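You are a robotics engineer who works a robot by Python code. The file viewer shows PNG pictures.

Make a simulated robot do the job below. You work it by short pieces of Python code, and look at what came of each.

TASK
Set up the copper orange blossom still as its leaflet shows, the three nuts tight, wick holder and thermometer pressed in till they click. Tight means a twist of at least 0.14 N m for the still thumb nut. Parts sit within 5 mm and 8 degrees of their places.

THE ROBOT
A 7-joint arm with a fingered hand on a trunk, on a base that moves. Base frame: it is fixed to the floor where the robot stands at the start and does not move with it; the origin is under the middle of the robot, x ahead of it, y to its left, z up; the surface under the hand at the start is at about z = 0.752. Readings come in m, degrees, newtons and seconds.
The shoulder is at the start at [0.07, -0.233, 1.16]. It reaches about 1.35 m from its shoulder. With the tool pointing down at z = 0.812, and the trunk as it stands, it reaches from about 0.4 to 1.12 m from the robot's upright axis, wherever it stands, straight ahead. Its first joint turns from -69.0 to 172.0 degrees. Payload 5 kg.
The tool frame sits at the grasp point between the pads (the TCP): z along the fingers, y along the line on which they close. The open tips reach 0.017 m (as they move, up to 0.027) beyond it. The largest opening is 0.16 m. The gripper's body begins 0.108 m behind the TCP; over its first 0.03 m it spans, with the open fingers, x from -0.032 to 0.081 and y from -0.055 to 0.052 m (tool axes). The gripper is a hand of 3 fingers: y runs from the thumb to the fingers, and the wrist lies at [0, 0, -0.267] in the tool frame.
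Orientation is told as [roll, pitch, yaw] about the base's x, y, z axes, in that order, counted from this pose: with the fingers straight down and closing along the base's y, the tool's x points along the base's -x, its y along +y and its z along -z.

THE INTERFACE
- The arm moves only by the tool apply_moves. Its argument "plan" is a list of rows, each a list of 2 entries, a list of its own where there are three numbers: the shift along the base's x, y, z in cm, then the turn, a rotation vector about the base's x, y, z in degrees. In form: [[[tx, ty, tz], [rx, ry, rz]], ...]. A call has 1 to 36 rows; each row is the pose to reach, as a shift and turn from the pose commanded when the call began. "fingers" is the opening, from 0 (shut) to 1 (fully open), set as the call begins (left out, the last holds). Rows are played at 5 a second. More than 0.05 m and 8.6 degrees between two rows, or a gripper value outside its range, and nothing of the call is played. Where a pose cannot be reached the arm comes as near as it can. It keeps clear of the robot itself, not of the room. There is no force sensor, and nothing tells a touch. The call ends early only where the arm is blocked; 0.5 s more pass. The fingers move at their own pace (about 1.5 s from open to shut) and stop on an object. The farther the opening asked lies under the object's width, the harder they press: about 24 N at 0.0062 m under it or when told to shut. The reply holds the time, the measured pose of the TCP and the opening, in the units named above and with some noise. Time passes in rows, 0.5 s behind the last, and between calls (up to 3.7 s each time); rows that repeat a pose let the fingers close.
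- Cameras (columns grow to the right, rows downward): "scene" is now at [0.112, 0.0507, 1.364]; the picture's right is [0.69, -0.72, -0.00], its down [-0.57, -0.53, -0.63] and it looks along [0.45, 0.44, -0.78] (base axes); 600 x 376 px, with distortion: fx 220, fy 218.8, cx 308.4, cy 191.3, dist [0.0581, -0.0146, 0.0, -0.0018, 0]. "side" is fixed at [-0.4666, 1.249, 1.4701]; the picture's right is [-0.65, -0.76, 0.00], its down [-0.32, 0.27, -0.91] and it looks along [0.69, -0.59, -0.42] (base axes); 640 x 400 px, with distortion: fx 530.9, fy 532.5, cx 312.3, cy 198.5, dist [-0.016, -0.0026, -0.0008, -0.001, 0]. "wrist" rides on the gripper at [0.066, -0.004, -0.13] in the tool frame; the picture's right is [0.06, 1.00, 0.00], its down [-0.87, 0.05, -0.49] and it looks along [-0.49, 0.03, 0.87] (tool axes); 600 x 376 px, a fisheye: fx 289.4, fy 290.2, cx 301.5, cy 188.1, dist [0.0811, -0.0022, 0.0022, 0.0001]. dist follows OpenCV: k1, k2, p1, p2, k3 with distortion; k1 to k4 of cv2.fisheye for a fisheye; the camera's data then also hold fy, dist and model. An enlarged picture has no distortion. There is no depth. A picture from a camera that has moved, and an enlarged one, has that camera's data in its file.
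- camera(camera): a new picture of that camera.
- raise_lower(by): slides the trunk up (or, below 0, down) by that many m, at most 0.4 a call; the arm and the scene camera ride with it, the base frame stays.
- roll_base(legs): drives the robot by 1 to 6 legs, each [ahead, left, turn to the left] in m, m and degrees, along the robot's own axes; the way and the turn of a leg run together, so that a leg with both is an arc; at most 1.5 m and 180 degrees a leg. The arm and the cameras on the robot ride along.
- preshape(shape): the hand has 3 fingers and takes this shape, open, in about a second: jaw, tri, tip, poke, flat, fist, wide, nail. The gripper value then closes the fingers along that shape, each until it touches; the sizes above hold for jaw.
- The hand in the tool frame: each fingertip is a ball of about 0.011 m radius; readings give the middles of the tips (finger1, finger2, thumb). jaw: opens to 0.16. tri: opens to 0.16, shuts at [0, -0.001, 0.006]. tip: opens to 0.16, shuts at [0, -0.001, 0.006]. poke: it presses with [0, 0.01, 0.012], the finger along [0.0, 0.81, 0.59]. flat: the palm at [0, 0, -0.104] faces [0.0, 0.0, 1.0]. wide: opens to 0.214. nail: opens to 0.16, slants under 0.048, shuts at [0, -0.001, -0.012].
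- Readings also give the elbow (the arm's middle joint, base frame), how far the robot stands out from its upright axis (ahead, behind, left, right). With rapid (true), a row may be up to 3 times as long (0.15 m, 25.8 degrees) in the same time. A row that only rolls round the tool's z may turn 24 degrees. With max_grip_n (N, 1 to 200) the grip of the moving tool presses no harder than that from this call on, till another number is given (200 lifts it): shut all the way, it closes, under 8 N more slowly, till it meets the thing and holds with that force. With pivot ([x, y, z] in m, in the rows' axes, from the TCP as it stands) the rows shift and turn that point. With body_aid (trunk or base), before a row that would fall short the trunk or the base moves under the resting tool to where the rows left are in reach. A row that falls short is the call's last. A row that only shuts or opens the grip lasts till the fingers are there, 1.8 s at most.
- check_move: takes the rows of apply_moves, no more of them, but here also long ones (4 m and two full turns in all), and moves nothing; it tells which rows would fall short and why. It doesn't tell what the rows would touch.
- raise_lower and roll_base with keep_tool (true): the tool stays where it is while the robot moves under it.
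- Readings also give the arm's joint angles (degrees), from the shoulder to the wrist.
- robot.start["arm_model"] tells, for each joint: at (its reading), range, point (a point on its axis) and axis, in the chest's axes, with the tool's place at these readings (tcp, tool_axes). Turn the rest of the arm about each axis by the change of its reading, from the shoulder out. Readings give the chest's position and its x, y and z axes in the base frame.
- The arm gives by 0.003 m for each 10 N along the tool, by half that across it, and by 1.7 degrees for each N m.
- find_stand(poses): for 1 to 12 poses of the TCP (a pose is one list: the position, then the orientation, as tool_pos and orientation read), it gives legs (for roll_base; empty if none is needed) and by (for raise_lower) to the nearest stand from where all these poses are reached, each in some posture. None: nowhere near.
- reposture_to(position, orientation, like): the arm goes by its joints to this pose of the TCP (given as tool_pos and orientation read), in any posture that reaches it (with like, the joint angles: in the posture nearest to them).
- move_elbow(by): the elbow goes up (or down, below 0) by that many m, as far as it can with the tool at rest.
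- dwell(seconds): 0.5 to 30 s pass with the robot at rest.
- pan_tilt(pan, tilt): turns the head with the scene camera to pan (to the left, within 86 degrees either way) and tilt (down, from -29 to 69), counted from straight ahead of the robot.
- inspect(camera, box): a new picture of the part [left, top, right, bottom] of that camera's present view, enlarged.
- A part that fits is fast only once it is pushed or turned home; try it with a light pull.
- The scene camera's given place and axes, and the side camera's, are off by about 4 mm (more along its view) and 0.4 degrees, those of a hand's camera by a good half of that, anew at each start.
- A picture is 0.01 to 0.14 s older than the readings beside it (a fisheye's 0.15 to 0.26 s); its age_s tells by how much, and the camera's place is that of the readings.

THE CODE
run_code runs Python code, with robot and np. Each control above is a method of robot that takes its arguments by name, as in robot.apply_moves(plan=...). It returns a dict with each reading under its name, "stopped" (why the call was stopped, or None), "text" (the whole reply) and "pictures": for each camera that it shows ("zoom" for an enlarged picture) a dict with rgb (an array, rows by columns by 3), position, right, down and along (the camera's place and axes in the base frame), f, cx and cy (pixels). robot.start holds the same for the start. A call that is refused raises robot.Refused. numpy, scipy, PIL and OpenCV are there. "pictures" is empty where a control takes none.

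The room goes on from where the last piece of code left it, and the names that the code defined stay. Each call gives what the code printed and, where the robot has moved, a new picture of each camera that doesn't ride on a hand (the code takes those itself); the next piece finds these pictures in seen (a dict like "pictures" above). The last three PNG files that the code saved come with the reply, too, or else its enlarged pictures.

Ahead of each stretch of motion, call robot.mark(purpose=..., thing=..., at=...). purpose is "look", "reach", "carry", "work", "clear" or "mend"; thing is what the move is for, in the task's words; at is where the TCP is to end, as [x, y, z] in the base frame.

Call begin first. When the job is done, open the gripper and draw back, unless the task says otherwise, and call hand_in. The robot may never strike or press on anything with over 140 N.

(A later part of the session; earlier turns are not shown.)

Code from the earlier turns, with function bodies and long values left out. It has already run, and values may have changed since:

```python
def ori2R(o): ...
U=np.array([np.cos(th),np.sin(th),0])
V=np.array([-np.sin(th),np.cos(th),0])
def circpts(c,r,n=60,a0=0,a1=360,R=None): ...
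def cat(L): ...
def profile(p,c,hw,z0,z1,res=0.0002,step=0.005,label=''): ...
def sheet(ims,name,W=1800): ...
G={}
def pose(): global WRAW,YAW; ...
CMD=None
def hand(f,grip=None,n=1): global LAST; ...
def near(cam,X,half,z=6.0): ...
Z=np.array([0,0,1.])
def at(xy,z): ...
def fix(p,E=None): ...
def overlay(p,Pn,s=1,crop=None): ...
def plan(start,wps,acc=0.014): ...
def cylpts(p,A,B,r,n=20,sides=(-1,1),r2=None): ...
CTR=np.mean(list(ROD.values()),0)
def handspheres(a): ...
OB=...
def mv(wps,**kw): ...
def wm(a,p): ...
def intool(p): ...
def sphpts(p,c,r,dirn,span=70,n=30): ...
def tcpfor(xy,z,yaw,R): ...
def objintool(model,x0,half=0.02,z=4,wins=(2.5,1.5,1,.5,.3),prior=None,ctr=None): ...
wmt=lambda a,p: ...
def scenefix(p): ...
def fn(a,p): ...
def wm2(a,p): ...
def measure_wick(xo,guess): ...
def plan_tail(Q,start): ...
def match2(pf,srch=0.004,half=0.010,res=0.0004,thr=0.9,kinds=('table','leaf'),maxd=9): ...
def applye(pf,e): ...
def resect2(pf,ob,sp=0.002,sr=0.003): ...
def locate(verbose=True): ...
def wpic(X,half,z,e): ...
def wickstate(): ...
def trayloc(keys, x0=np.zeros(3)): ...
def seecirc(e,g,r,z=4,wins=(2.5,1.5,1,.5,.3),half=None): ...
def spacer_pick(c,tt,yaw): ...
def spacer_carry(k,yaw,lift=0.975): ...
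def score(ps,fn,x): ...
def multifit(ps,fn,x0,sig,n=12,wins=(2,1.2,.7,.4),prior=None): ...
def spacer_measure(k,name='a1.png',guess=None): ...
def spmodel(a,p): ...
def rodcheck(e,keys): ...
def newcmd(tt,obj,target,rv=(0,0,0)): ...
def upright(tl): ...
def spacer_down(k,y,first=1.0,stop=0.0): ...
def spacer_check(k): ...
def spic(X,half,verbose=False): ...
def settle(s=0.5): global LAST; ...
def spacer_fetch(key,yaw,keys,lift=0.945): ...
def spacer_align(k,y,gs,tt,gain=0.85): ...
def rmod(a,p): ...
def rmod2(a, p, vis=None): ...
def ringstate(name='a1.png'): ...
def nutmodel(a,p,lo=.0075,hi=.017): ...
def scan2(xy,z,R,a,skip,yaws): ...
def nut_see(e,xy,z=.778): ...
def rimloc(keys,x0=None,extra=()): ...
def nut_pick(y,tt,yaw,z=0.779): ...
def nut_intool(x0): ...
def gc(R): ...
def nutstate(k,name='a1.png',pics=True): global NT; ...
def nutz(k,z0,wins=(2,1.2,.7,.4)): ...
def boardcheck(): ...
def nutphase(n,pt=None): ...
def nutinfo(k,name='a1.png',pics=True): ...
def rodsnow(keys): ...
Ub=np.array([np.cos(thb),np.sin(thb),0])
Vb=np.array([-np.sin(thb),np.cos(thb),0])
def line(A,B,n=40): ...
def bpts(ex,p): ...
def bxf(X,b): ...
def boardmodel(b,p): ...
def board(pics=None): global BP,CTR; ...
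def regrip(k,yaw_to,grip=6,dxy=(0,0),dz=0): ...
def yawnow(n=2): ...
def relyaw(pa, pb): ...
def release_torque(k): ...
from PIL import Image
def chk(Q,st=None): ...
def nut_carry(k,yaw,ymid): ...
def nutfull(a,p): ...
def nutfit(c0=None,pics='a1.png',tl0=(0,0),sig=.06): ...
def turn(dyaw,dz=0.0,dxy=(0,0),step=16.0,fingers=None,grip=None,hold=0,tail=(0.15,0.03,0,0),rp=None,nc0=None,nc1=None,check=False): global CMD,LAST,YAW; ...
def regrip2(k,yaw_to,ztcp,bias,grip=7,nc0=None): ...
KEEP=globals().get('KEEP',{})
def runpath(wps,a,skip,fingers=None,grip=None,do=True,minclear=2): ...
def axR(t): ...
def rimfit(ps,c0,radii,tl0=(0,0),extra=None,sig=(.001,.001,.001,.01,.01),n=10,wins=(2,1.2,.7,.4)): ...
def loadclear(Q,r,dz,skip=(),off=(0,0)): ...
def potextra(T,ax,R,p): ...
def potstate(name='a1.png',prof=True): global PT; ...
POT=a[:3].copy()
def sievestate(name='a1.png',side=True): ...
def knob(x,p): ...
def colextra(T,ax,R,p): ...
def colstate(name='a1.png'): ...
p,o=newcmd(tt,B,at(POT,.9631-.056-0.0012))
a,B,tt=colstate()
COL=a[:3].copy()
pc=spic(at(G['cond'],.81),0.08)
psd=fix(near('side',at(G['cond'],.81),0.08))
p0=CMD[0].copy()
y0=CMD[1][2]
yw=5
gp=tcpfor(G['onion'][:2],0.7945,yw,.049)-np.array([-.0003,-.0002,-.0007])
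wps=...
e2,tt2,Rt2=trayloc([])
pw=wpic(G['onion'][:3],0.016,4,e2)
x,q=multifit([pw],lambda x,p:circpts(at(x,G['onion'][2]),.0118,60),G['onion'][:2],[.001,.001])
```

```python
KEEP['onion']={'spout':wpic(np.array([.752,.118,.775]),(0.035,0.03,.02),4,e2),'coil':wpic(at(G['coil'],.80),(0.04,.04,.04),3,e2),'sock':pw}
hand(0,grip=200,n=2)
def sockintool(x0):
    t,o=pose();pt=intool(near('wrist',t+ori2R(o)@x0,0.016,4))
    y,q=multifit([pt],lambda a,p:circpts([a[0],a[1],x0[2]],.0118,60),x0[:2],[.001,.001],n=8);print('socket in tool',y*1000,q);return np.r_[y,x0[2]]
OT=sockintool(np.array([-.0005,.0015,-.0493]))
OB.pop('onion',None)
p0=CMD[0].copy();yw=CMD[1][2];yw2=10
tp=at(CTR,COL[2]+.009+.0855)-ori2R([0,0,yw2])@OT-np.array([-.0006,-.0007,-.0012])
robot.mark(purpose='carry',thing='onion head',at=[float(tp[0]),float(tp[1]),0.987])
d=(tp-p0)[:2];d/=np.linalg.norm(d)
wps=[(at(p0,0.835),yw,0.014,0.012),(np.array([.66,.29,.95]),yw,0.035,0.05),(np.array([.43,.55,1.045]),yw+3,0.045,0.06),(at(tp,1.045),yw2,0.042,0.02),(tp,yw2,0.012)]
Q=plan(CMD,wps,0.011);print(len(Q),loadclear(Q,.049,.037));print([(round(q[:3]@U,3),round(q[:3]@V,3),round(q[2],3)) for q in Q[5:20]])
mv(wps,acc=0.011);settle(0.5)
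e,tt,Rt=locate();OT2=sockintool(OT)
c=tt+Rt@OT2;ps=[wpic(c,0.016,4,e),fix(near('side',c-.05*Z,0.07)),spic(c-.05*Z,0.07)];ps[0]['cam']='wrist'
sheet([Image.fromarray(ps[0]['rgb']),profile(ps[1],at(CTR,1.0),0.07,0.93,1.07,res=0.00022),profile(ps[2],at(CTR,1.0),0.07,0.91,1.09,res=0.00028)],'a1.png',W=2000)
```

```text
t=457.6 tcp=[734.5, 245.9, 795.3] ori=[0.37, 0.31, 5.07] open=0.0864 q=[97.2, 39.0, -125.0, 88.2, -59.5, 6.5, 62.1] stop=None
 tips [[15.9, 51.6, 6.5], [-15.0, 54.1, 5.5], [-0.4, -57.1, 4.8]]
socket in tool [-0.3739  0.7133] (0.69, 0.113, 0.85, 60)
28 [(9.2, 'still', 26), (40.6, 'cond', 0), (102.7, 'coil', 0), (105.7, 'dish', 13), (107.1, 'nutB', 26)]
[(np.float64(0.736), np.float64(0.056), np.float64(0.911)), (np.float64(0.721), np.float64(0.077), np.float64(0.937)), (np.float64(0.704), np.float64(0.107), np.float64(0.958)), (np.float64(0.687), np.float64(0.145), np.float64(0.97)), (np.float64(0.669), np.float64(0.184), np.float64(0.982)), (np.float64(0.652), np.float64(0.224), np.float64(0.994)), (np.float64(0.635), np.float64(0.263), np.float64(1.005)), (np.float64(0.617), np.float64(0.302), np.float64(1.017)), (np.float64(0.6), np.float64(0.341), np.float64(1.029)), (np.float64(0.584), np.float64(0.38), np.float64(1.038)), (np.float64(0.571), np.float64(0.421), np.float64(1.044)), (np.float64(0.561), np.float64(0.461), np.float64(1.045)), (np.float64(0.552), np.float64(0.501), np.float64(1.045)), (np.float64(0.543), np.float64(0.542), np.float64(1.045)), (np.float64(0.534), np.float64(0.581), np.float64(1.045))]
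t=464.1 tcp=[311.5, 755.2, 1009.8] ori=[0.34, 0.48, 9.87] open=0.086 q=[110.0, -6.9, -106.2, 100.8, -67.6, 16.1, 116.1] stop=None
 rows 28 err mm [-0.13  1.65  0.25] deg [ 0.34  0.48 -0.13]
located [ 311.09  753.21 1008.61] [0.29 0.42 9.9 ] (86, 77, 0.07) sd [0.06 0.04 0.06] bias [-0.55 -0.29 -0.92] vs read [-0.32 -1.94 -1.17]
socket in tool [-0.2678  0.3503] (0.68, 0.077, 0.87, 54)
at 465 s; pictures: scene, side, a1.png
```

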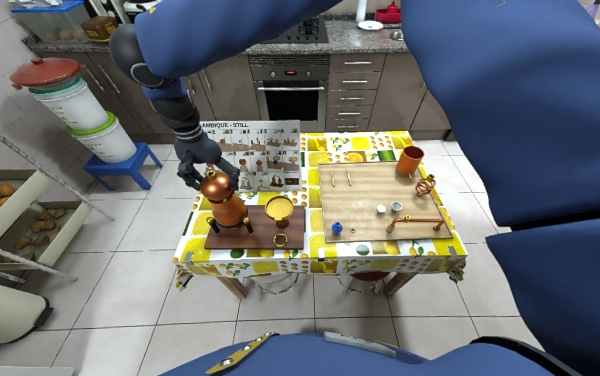

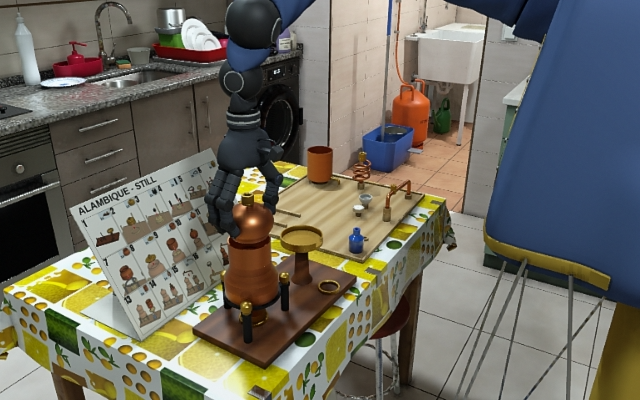

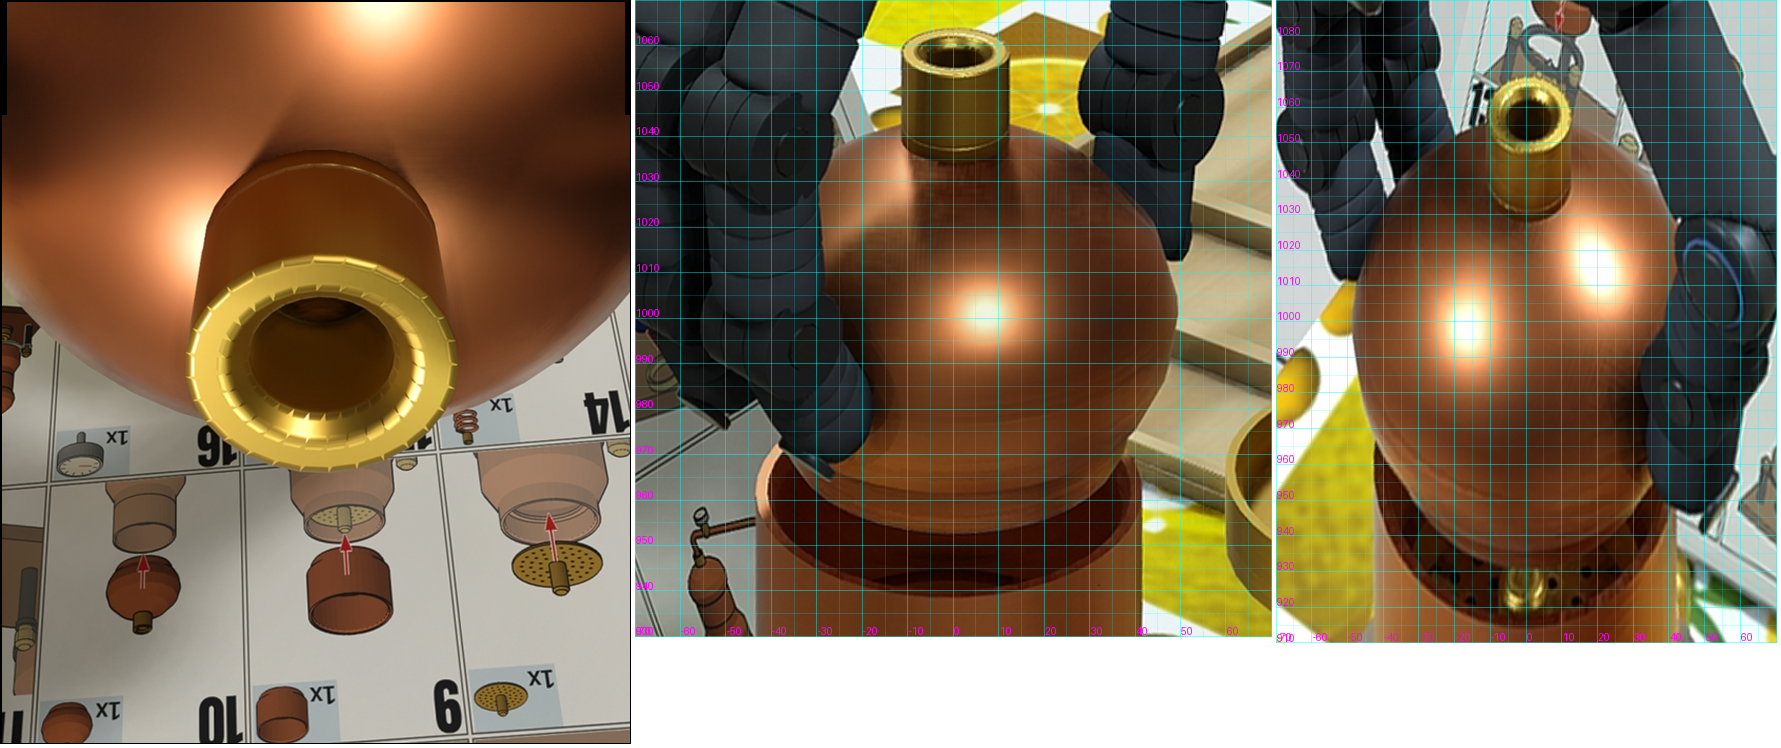

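```python
def onextra(T,ax,R,p):
    if p.get('cam')=='wrist': return []
    hdg=np.degrees(np.arctan2(*(p['position'][:2]-T[:2])[::-1]))
    return [circpts(T-.0735*ax,.0424,40,hdg-50,hdg+50,R=R),cylpts(p,T-.003*ax,T-.016*ax,.012,8),circpts(T-.0555*ax,.049,10,hdg+80,hdg+95,R=R),circpts(T-.0555*ax,.049,10,hdg-95,hdg-80,R=R)]
def onstate(name='a1.png',c=None):
    e,tt,Rt=locate();c=tt+Rt@OT2 if c is None else c
    ps=[wpic(c,0.016,4,e),fix(near('side',c-.05*Z,0.07)),spic(c-.05*Z,0.07)];ps[0]['cam']='wrist'
    a,ims=rimfit(ps,c,[.0118],extra=onextra,sig=(.0007,.0007,.0007,.01,.01));print('in tool',Rt.T@(a[:3]-tt)*1000)
    B=a[:3]-.0855*axR(a[3:])[0];print('bottom',B*1000,(B[:2]-COL[:2])*1000)
    sheet(ims[1:]+[profile(ps[1],at(CTR,1.0),0.07,0.92,1.07,res=0.00022),profile(ps[2],at(CTR,1.0),0.07,0.90,1.08,res=0.00028)],name,W=2200);return a,B,tt
a,B,tt=onstate('a2.png')
tgt=COL[:2]+np.array([-.0002,-.0004])
if np.abs(np.degrees(a[3:])).max()<1.5 and np.linalg.norm(B[:2]-tgt)<0.003:
    p,o=newcmd(tt,B,at(tgt,COL[2]-.012-0.0012),upright(a[3:]*0.5))
    mv([(p+0.017*Z,o,0.004,0.001),(p+0.004*Z,o,0.005,0.001),(p,o,0.003)])
    a,B,tt=onstate()
```

```text
located [ 311.08  753.21 1008.6 ] [0.29 0.41 9.9 ] (86, 77, 0.07) sd [0.06 0.04 0.06] bias [-0.56 -0.29 -0.93] vs read [-0.33 -1.94 -1.18]
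rim [ 311.51  753.   1058.16] tilt [ 0.27 -0.2 ] (0.58, 0.121, 0.75, 366)
in tool [ -0.0261  -0.0271 -49.5599]
bottom [311.1028 753.2952 972.6639] [-0.4474 -1.4999]
t=466.7 tcp=[312.8, 757.8, 986.8] ori=[0.05, -0.08, 9.82] open=0.0861 q=[108.6, -7.7, -107.3, 100.3, -67.4, 14.4, 116.1] stop=None
 rows 10 err mm [ 0.99  3.09 -0.01] deg [ 0.17  0.04 -0.18]
located [311.48 754.36 987.14] [-0.02 -0.05  9.9 ] (60, 58, 0.07) sd [0.11 0.09 0.11] bias [-0.32 -0.3   0.34] vs read [-1.31 -3.39  0.35]
rim [ 311.57  754.47 1037.03] tilt [-1.24 -0.99] (0.49, 0.14, 0.74, 344)
in tool [ -0.1534   0.0729 -49.8837]
bottom [313.4226 755.9515 951.5612] [1.8724 1.1564]
at 467 s; pictures: scene, side, a2.png, a1.png
```

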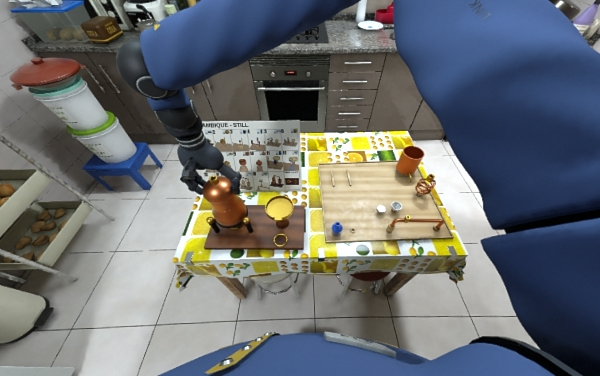

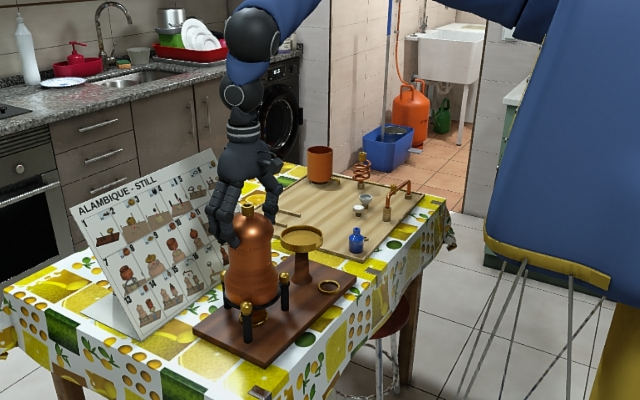

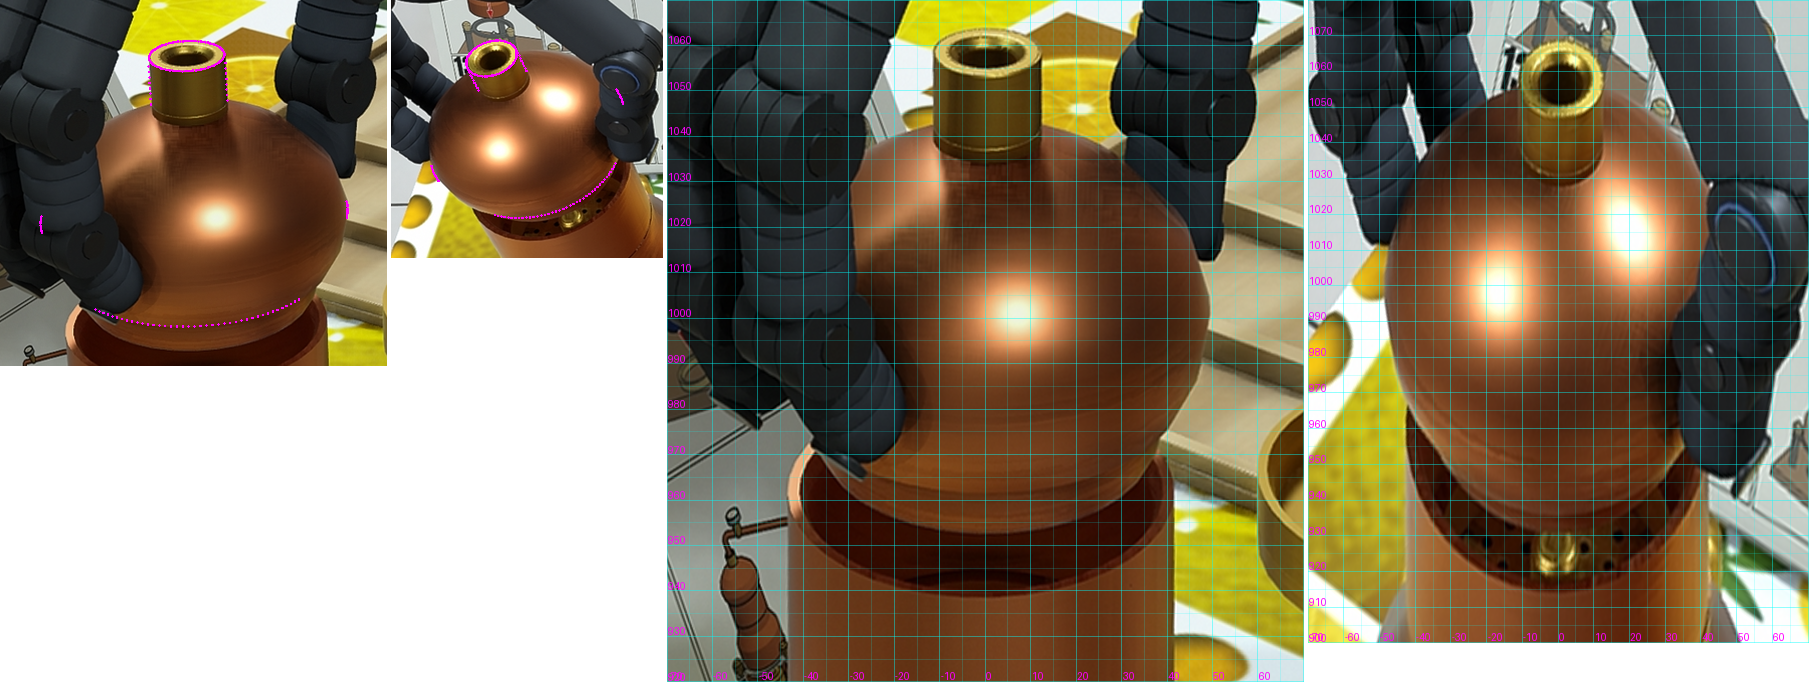

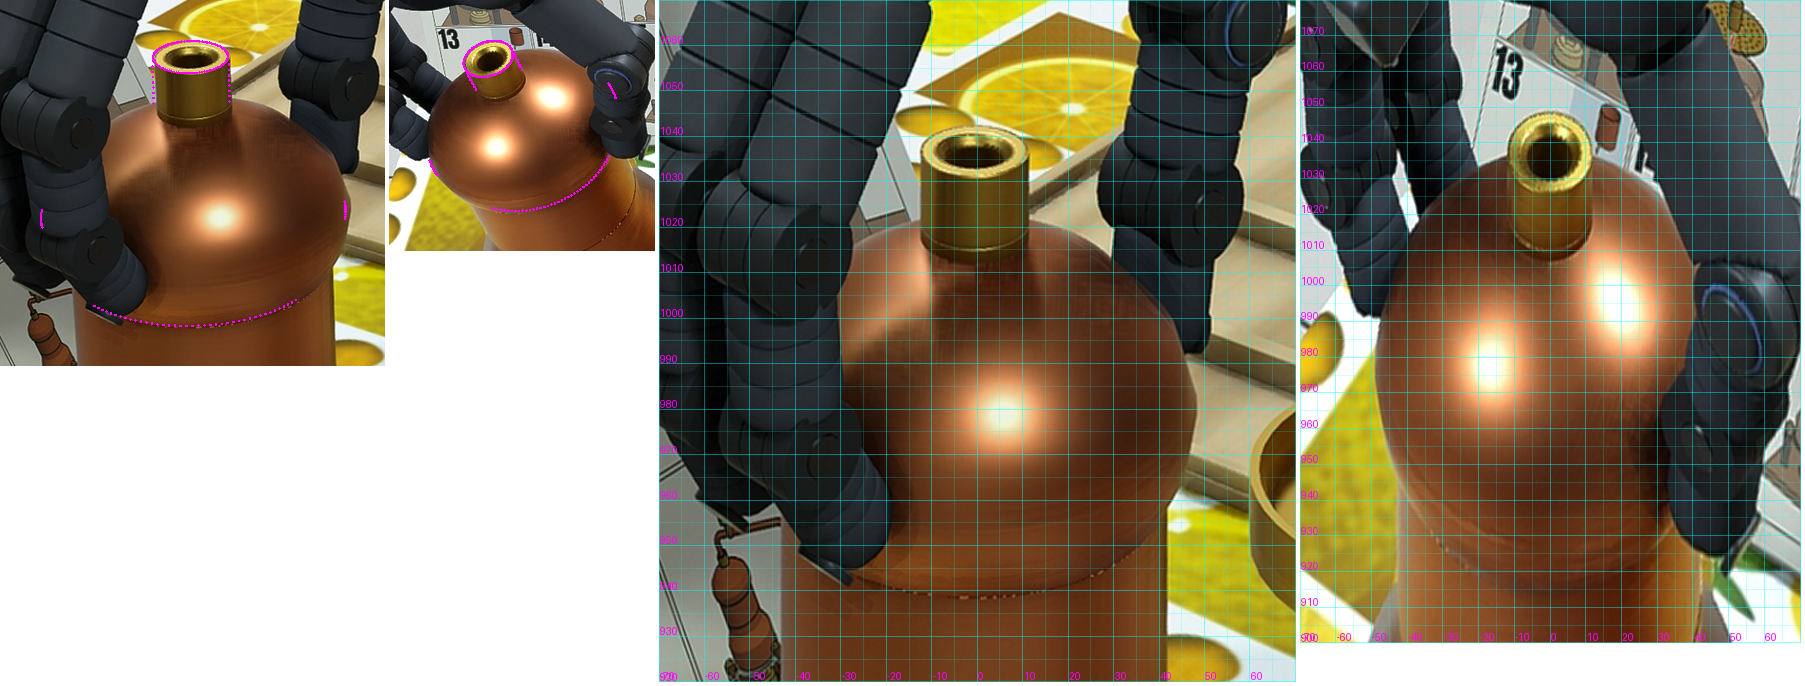

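```python
robot.mark(purpose='clear',thing='onion head',at=[float(CMD[0][0]),float(CMD[0][1]),1.065])
p0=CMD[0].copy();y0=CMD[1][2];ON=np.array([.31157,.75447,1.037])
hand(0.70)
OB['still']=[(POT[0],POT[1],.055,.888),(ON[0],ON[1],.049,.995),(ON[0],ON[1],.04,1.008),(ON[0],ON[1],.025,1.018),(ON[0],ON[1],.012,1.037)]
mv([(at(p0,1.068),[0,0,y0+2],0.022)])
yw=17;gp=tcpfor(G['bottle'][:2],0.793,yw,.020)-np.array([-.0006,-.0006,-.0007])
robot.mark(purpose='reach',thing='bottle',at=[float(v) for v in gp])
wps=[(at(p0+np.array([0.018,-0.09,0]),1.06),y0+3,0.04,0.03),(at(gp+np.array([-0.006,0.03,0]),0.93),yw,0.045,0.03),(at(gp,0.86),yw,0.03,0.01),(gp,yw,0.016)]
runpath(wps,.046,('bottle',),fingers=0.36);settle(0.5)
e2,tt2,Rt2=trayloc([])
pw=wpic(G['bottle'][:3],0.016,4,e2)
x,q=multifit([pw],lambda x,p:circpts(at(x,G['bottle'][2]),.0093,60),G['bottle'][:2],[.001,.001]);print(x*1000,q,(x-G['bottle'][:2])*1000,'in tool',Rt2.T@(at(x,G['bottle'][2])-tt2)*1000)
c=at(G['bottle'],.79);psd=fix(near('side',c,0.05))
sheet([overlay(pw,circpts(at(x,G['bottle'][2]),.0093,60)[0]),profile(psd,c,0.05,.74,.84,res=.00016)],'a1.png')
```

```text
t=468.3 tcp=[312.8, 756.7, 984.9] ori=[-0.08, -0.11, 9.8] open=0.1083 q=[108.5, -7.8, -107.4, 100.2, -67.4, 14.4, 116.1] stop=None
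 tips [[15.2, 65.8, 6.7], [-15.1, 66.8, 5.4], [-0.3, -68.0, 5.0]]
t=470.2 tcp=[311.9, 755.8, 1065.6] ori=[0.11, 0.02, 11.65] open=0.1083 q=[113.9, -6.2, -103.5, 100.8, -69.6, 20.1, 114.1] stop=None
 rows 9 err mm [ 0.11  1.1  -2.41] deg [ 0.11  0.02 -0.35]
rows 21 clear [(10.1, 'still', 1), (15.7, 'still', 2), (22.5, 'still', 0)]
t=474.5 tcp=[395.4, 371.3, 791.7] ori=[-0.08, 0.24, 16.8] open=0.0578 q=[97.1, 28.4, -125.4, 125.6, -60.0, -12.6, 93.0] stop=None
 rows 21 err mm [ 0.17  0.68 -1.98] deg [-0.08  0.24 -0.2 ]
located [394.72 369.48 793.29] [-0.1   0.15 16.84] (23, 14, 0.13) sd [0.09 0.1  0.1 ] bias [-0.52 -1.12 -0.41] vs read [-0.7  -1.62  1.56]
[393.942  372.3933] (0.68, 0.086, 0.79, 56) [-0.0941  0.2456] in tool [ -0.0223   2.9571 -30.016 ]
at 475 s; pictures: scene, side, a1.png
```

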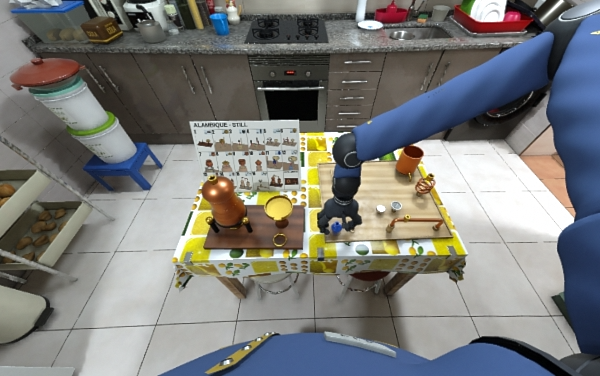

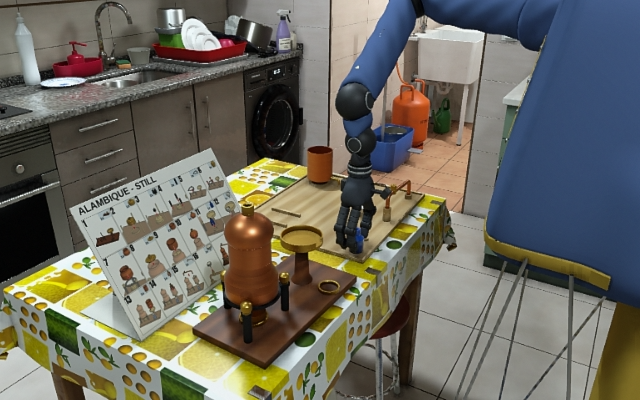

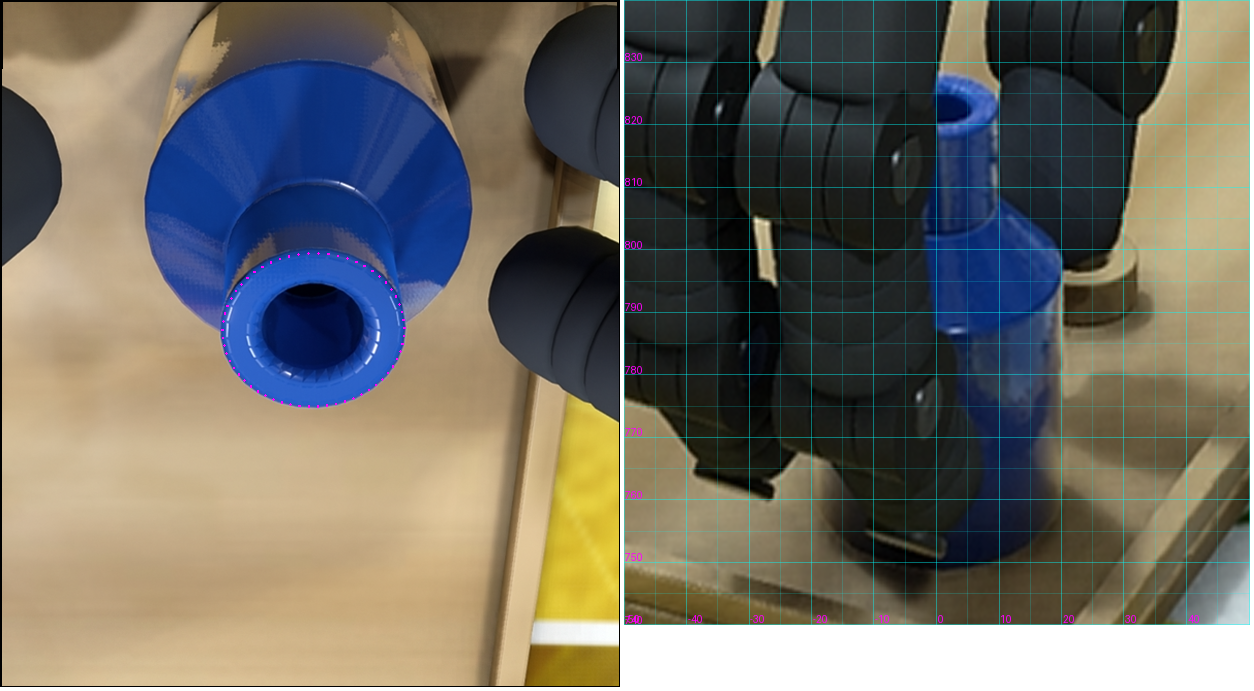

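```python
hand(0,grip=10)
def topintool(x0,r,half=0.016):
    t,o=pose();pt=intool(near('wrist',t+ori2R(o)@x0,half,4))
    y,q=multifit([pt],lambda a,p:cat([circpts([a[0],a[1],x0[2]],rr,60) for rr in np.atleast_1d(r)]),x0[:2],[.001,.001],n=8);print('top in tool',y*1000,q);return np.r_[y,x0[2]]
BTT=topintool(np.array([0,.0025,-.030]),.0093)
OB.pop('bottle',None)
RS=G['ringS'];p0=CMD[0].copy();yw=17.
tp=at(RS,RS[2]+.007+.064)-ori2R([0,0,yw])@BTT-np.array([-.0005,-.001,-.0005])
robot.mark(purpose='carry',thing='bottle',at=[float(tp[0]),float(tp[1]),0.807])
wps=[(at(p0,0.825),yw,0.014,0.012),(at(tp-0.028*Ub-0.12*Vb,0.838),yw,0.03,0.04),(at(tp-0.022*Ub-0.01*Vb,0.835),yw,0.028,0.015),(at(tp,tp[2]+.004),yw,0.012,0.003),(tp,yw,0.006)]
Q=runpath(wps,.03,(),do=False);print(loadclear(Q,.02,.034))
```

```text
t=476.7 tcp=[395.4, 371.1, 791.8] ori=[-0.08, 0.24, 16.79] open=0.0313 q=[97.1, 28.5, -125.4, 125.6, -60.0, -12.6, 93.0] stop=None
 tips [[14.8, 24.7, 7.6], [-14.7, 26.1, 5.9], [0.1, -29.8, 4.4]]
top in tool [-0.1466  0.6239] (0.71, 0.091, 0.76, 54)
rows 17 clear [(5.7, 'dish', 13), (5.7, 'dish', 14), (5.7, 'dish', 15)]
17 every row is in reach
[(5.3, 'dish', 14), (92.4, 'nutC', 13), (93.5, 'spC', 14), (99.5, 'rods', 14), (115.5, 'ringB', 13)]
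at 477 s; pictures: scene, side, 3407_zoom.png, 3408_zoom.png
```

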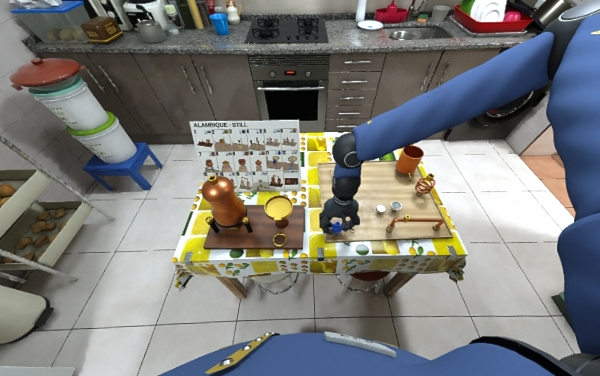

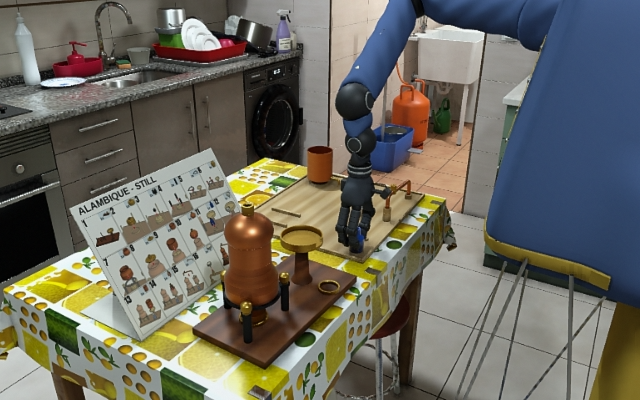

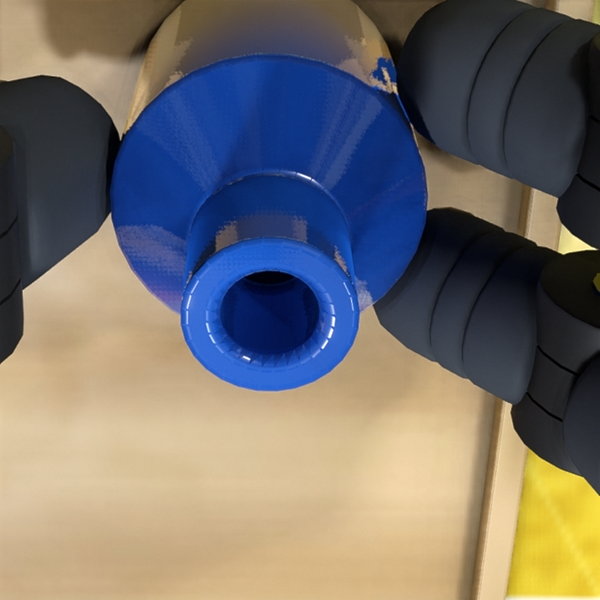

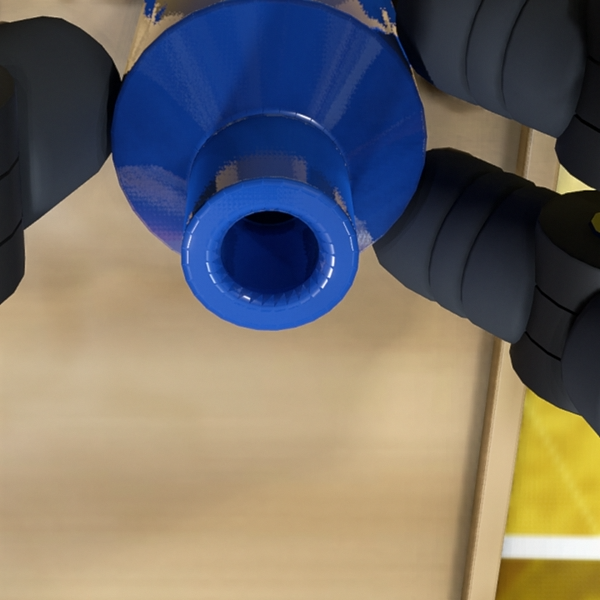

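```python
mv(wps,acc=0.011);settle(0.5)
def botextra(T,ax,R,p):
    hdg=np.degrees(np.arctan2(*(p['position'][:2]-T[:2])[::-1]))
    if p.get('cam')=='wrist': return [circpts(T-.0268*ax,.02,50,hdg-120,hdg+120,R=R)]
    return [cylpts(p,T-.03*ax,T-.06*ax,.02,14),circpts(T-.064*ax,.0195,30,hdg-70,hdg+70,R=R),circpts(T-.0268*ax,.02,30,hdg-70,hdg+70,R=R)]
def botstate(name='a1.png'):
    e,tt,Rt=locate();c=tt+Rt@BTT
    ps=[wpic(c-.02*Z,(0.03,.03,.03),3,e),fix(near('side',c-.04*Z,0.05)),spic(c-.04*Z,0.05)];ps[0]['cam']='wrist'
    a,ims=rimfit(ps,c,[.0093],extra=botextra,sig=(.0007,.0007,.0007,.02,.02),n=16);print('in tool',Rt.T@(a[:3]-tt)*1000)
    B=a[:3]-.064*axR(a[3:])[0];print('bottom',B*1000,(B[:2]-RS[:2])*1000)
    sheet([ims[0],profile(ps[1],RS[:3],0.05,0.755,0.87,res=0.0002),profile(ps[2],RS[:3],0.05,0.73,0.87,res=0.00022)],name,W=2200);return a,B,tt
board();RS=G['ringS']
a,B,tt=botstate()
```

```text
t=480.3 tcp=[291.8, 561.0, 822.3] ori=[0.56, 0.31, 16.77] open=0.0314 q=[95.7, 5.9, -117.0, 119.8, -63.7, -7.9, 111.9] stop=None
 rows 17 err mm [ 0.04  0.93 -0.33] deg [ 0.56  0.31 -0.23]
board shift [1.88 0.96] turn -0.488 (0.104, 0.81, 260)
located [291.8  559.18 822.59] [ 0.5   0.38 16.84] (12, 7, 0.26) sd [0.1  0.09 0.13] bias [ 0.09 -0.9  -0.04] vs read [ 0.03 -1.74  0.28]
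rim [291.45 560.99 853.06] tilt [-0.69 -0.25] (0.51, 0.119, 0.77, 368)
in tool [  0.0075   2.1047 -30.4618]
bottom [292.2271 561.2726 789.0701] [1.0437 1.4389]
at 481 s; pictures: scene, side, a1.png
```

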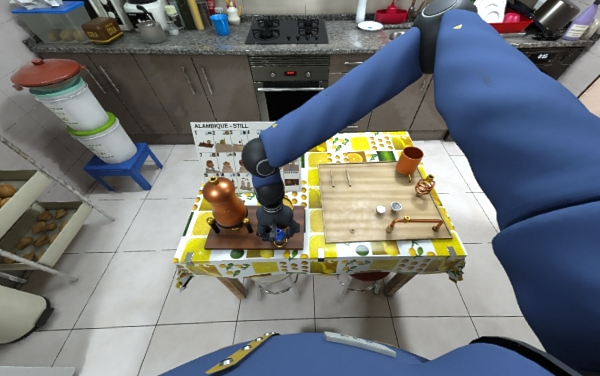

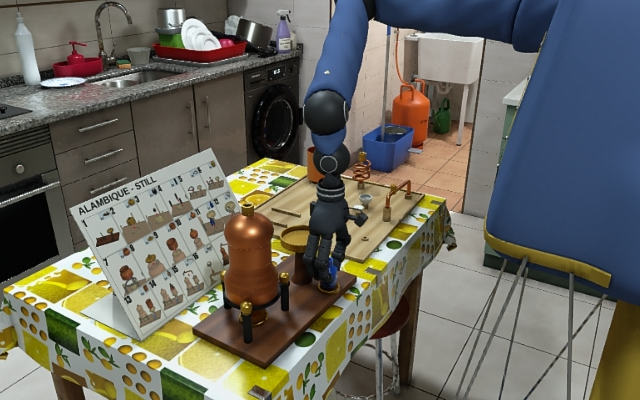

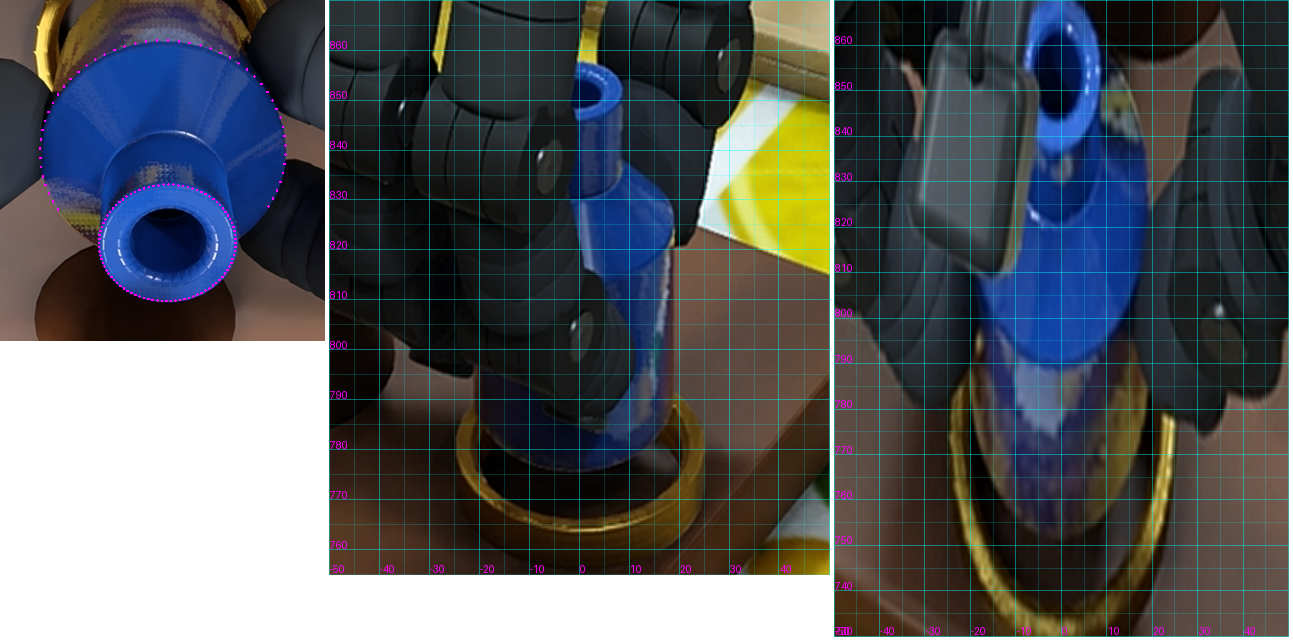

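```python
BTT=np.array([0,.002,-.0304])
p,o=newcmd(tt,B,at(RS,.7729-0.0008),upright(a[3:]*0.5))
mv([(p+0.012*Z,o,0.004,0.001),(p+0.003*Z,o,0.005,0.001),(p,o,0.003)])
a,B,tt=botstate()
```

```text
t=482.7 tcp=[291.9, 559.7, 806.7] ori=[0.12, 0.69, 16.84] open=0.032 q=[94.3, 5.7, -117.8, 118.7, -63.5, -8.5, 111.0] stop=None
 rows 9 err mm [1.01 0.96 1.07] deg [ 0.14  0.32 -0.16]
located [290.71 557.88 806.64] [ 0.18  0.73 16.9 ] (11, 8, 0.27) sd [0.09 0.11 0.13] bias [-0.16 -0.83  0.98] vs read [-1.17 -1.79 -0.09]
rim [290.72 559.16 837.7 ] tilt [-0.77 -0.91] (0.49, 0.126, 0.75, 353)
in tool [  0.0111   1.3157 -31.0585]
bottom [291.5784 560.1667 773.7161] [0.3949 0.3329]
at 483 s; pictures: scene, side, a1.png
```

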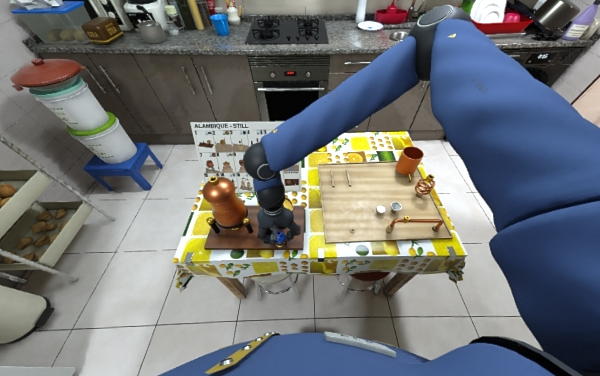

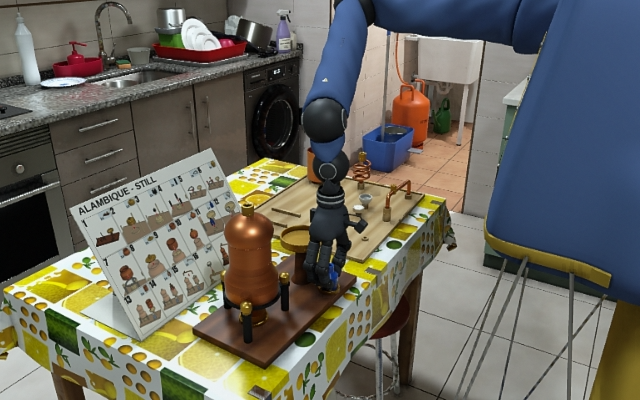

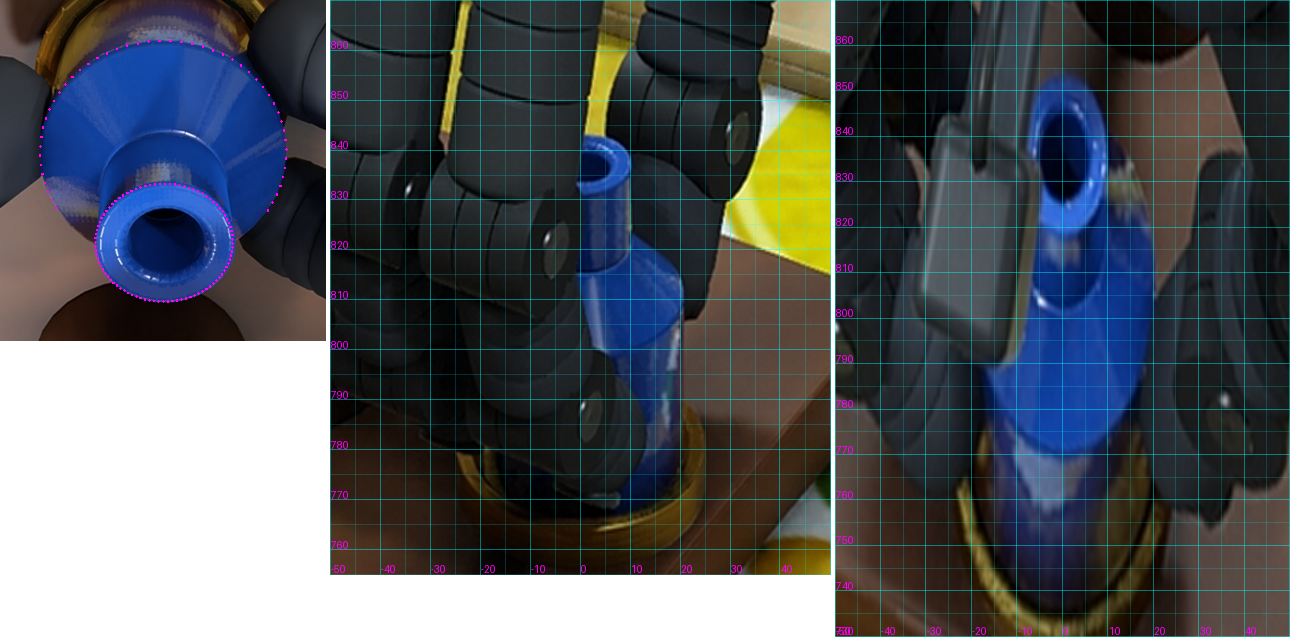

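```python
robot.mark(purpose='clear',thing='bottle',at=[float(v) for v in CMD[0]-0.03*Ub+0.055*Z])
p0=CMD[0].copy();y0=CMD[1][2]
hand(0.33)
OB['bottle']=[(RS[0],RS[1],.02,.812),(RS[0],RS[1],.0095,.838)]
scan2(G['funnel'][:2],.7985,.02,.0374,('funnel',),range(-66,-20,3))
yw=-43;gp=tcpfor(G['funnel'][:2],0.822,yw,.020)-np.array([-.0002,0,-.0005])
robot.mark(purpose='reach',thing='funnel',at=[float(gp[0]),float(gp[1]),0.7985])
wps=[(at(p0-0.008*Ub,0.83),[0,0,y0],0.012,0.008),(at(p0-0.03*Ub,0.875),y0,0.022,0.012),(at(p0-0.025*Ub-0.13*Vb,0.905),y0-14,0.04,0.04),(at(gp+np.array([-0.012,0.025,0]),0.905),yw+2,0.045,0.025),(at(gp,0.86),yw,0.025,0.01),(gp,yw,0.014)]
runpath(wps,.0374,('funnel',));settle(0.5)
e2,tt2,Rt2,ims=rimloc(['funnel','thermo'])
c=at(G['funnel'],.78);psd=fix(near('side',c,0.04));pc=spic(c,0.04)
sheet(ims+[profile(psd,c,0.035,.745,.815,res=.00012),profile(KEEP['pot']['funnel'],c,0.035,.74,.825,res=.00014)],'a1.png',W=2200)
```

```text
t=483.9 tcp=[291.6, 559.5, 803.9] ori=[0.23, 0.75, 16.78] open=0.0522 q=[94.2, 5.7, -117.8, 118.7, -63.4, -8.5, 110.9] stop=None
 tips [[14.8, 36.4, 5.4], [-14.5, 35.9, 5.9], [0.4, -38.4, 4.6]]
-66:-1pip -63:1pip -60:3pip -57:6pip -54:9pip -51:12pip -48:13pip -45:15pip -42:13the -39:11the -36:9the -33:7the -30:6the -27:4the -24:2the -21:1the
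rows 25 clear [(6.1, 'bottle', 0), (7.1, 'bottle', 1), (14.9, 'bottle', 2)]
t=489.2 tcp=[561.7, 167.8, 822.3] ori=[0.08, 0.32, -43.09] open=0.0525 q=[98.6, 55.0, -122.0, 115.6, -65.1, -6.1, 118.8] stop=None
 rows 25 err mm [ 0.42  1.71 -0.16] deg [ 0.08  0.32 -0.09]
rimloc [560.84 164.48 820.81] (0.84, 0.056, 0.99, 229) bias [-0.44 -1.62 -1.69]
at 490 s; pictures: scene, side, a1.png
```

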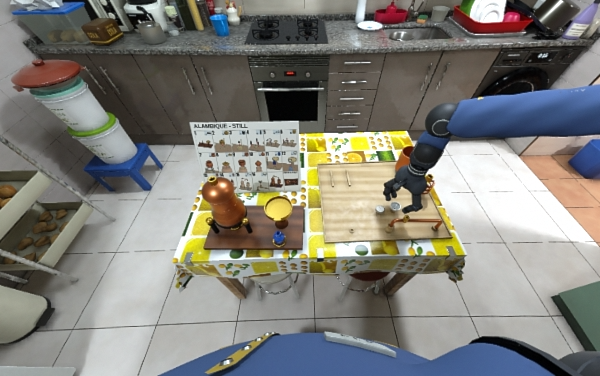

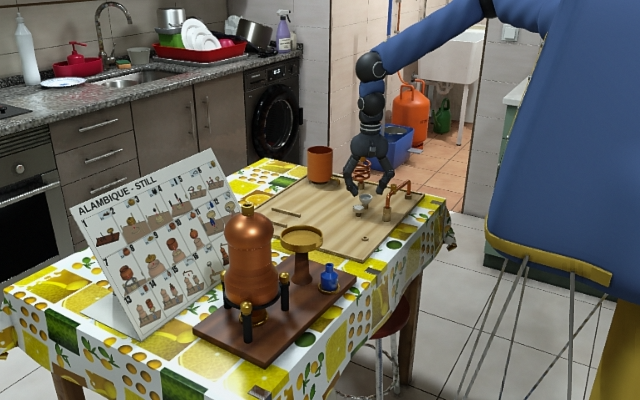

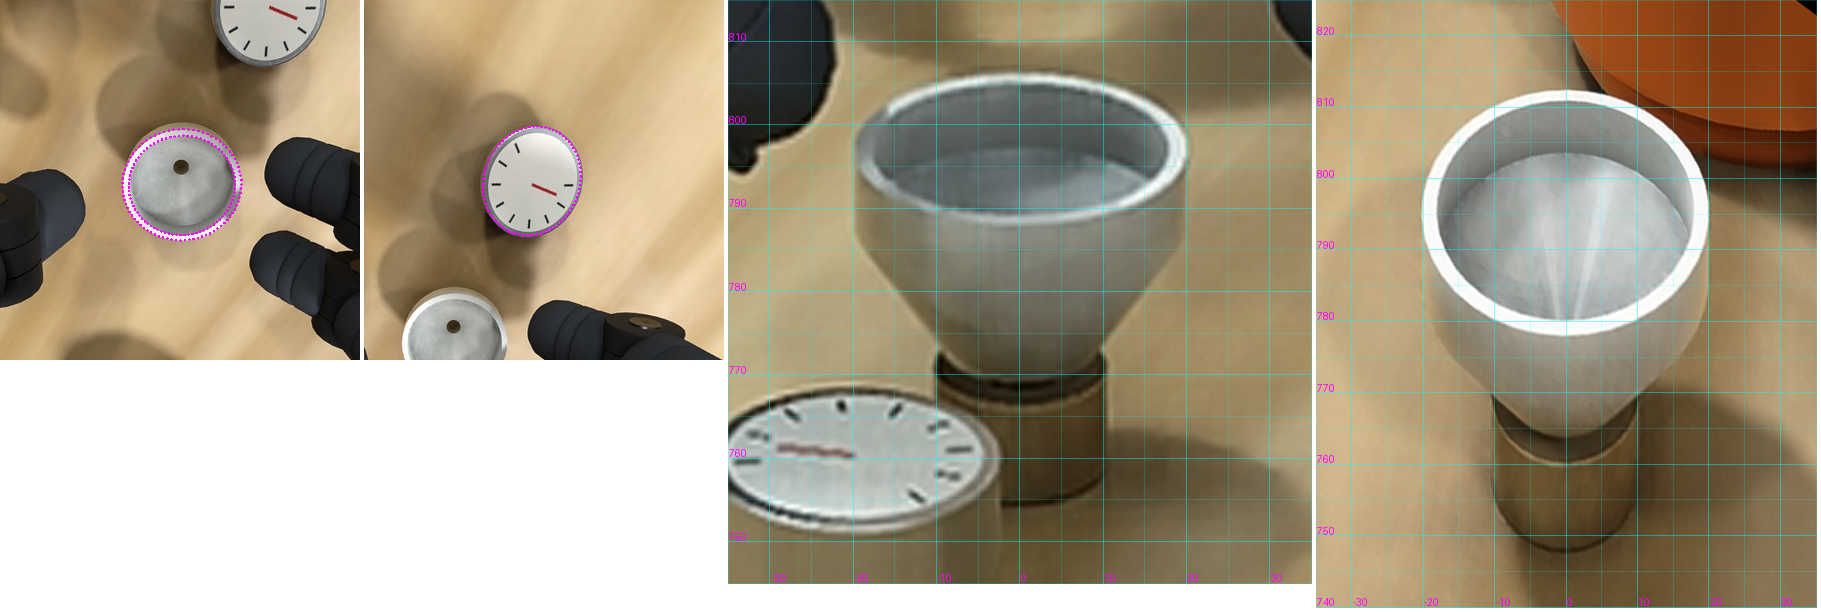

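```python
gp=tcpfor(G['funnel'][:2],0.7984,yw,.020)-ori2R([0,0,yw])@np.array([0,-.0005,0]);b=tt2-CMD[0];b=0.8*b+0.2*np.array([-.0003,-.0007,-.0007])
mv([(at(gp-b,0.812),yw,0.008,0.003),(gp-b,yw,0.007)])
hand(0,grip=8)
e2,tt2,Rt2,ims=rimloc(['thermo'])
c=G['funnel'][:3];ps=[wpic(c,(0.025,0.025,.01),4,e2),fix(near('side',c,0.04))]
a,ims=rimfit(ps,c,[.02,.0179]);FT=Rt2.T@(a[:3]-tt2);print('in tool',FT*1000)
c=at(RS,.82);ps=[fix(near('side',c,0.04)),spic(c,0.04)]
ab,ims2=rimfit(ps,at(RS,.837),[.0093],extra=botextra,sig=(.0007,.0007,.0007,.01,.01))
sheet(ims+ims2,'a1.png',W=2200)
```

```text
t=491.9 tcp=[563.0, 170.1, 798.3] ori=[0.24, 0.25, -43.08] open=0.0525 q=[96.4, 54.3, -122.0, 114.2, -63.7, -7.3, 118.1] stop=None
 rows 8 err mm [ 1.22  2.17 -1.56] deg [ 0.24  0.25 -0.08]
t=493.5 tcp=[563.0, 169.8, 798.1] ori=[0.22, 0.26, -43.08] open=0.0311 q=[96.4, 54.3, -122.0, 114.2, -63.7, -7.3, 118.0] stop=None
 tips [[15.2, 24.8, 5.5], [-15.5, 26.9, 5.1], [0.0, -26.6, 4.7]]
rimloc [561.6  166.82 804.99] (0.62, 0.077, 0.88, 65) bias [-0.22 -1.08  5.1 ]
rim [562.84 168.54 797.66] tilt [0.15 0.93] (0.38, 0.158, 0.65, 240)
in tool [0.2383 2.0739 7.3417]
rim [291.14 559.12 837.13] tilt [-0.78 -0.95] (0.52, 0.138, 0.71, 291)
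at 494 s; pictures: scene, side, a1.png
```

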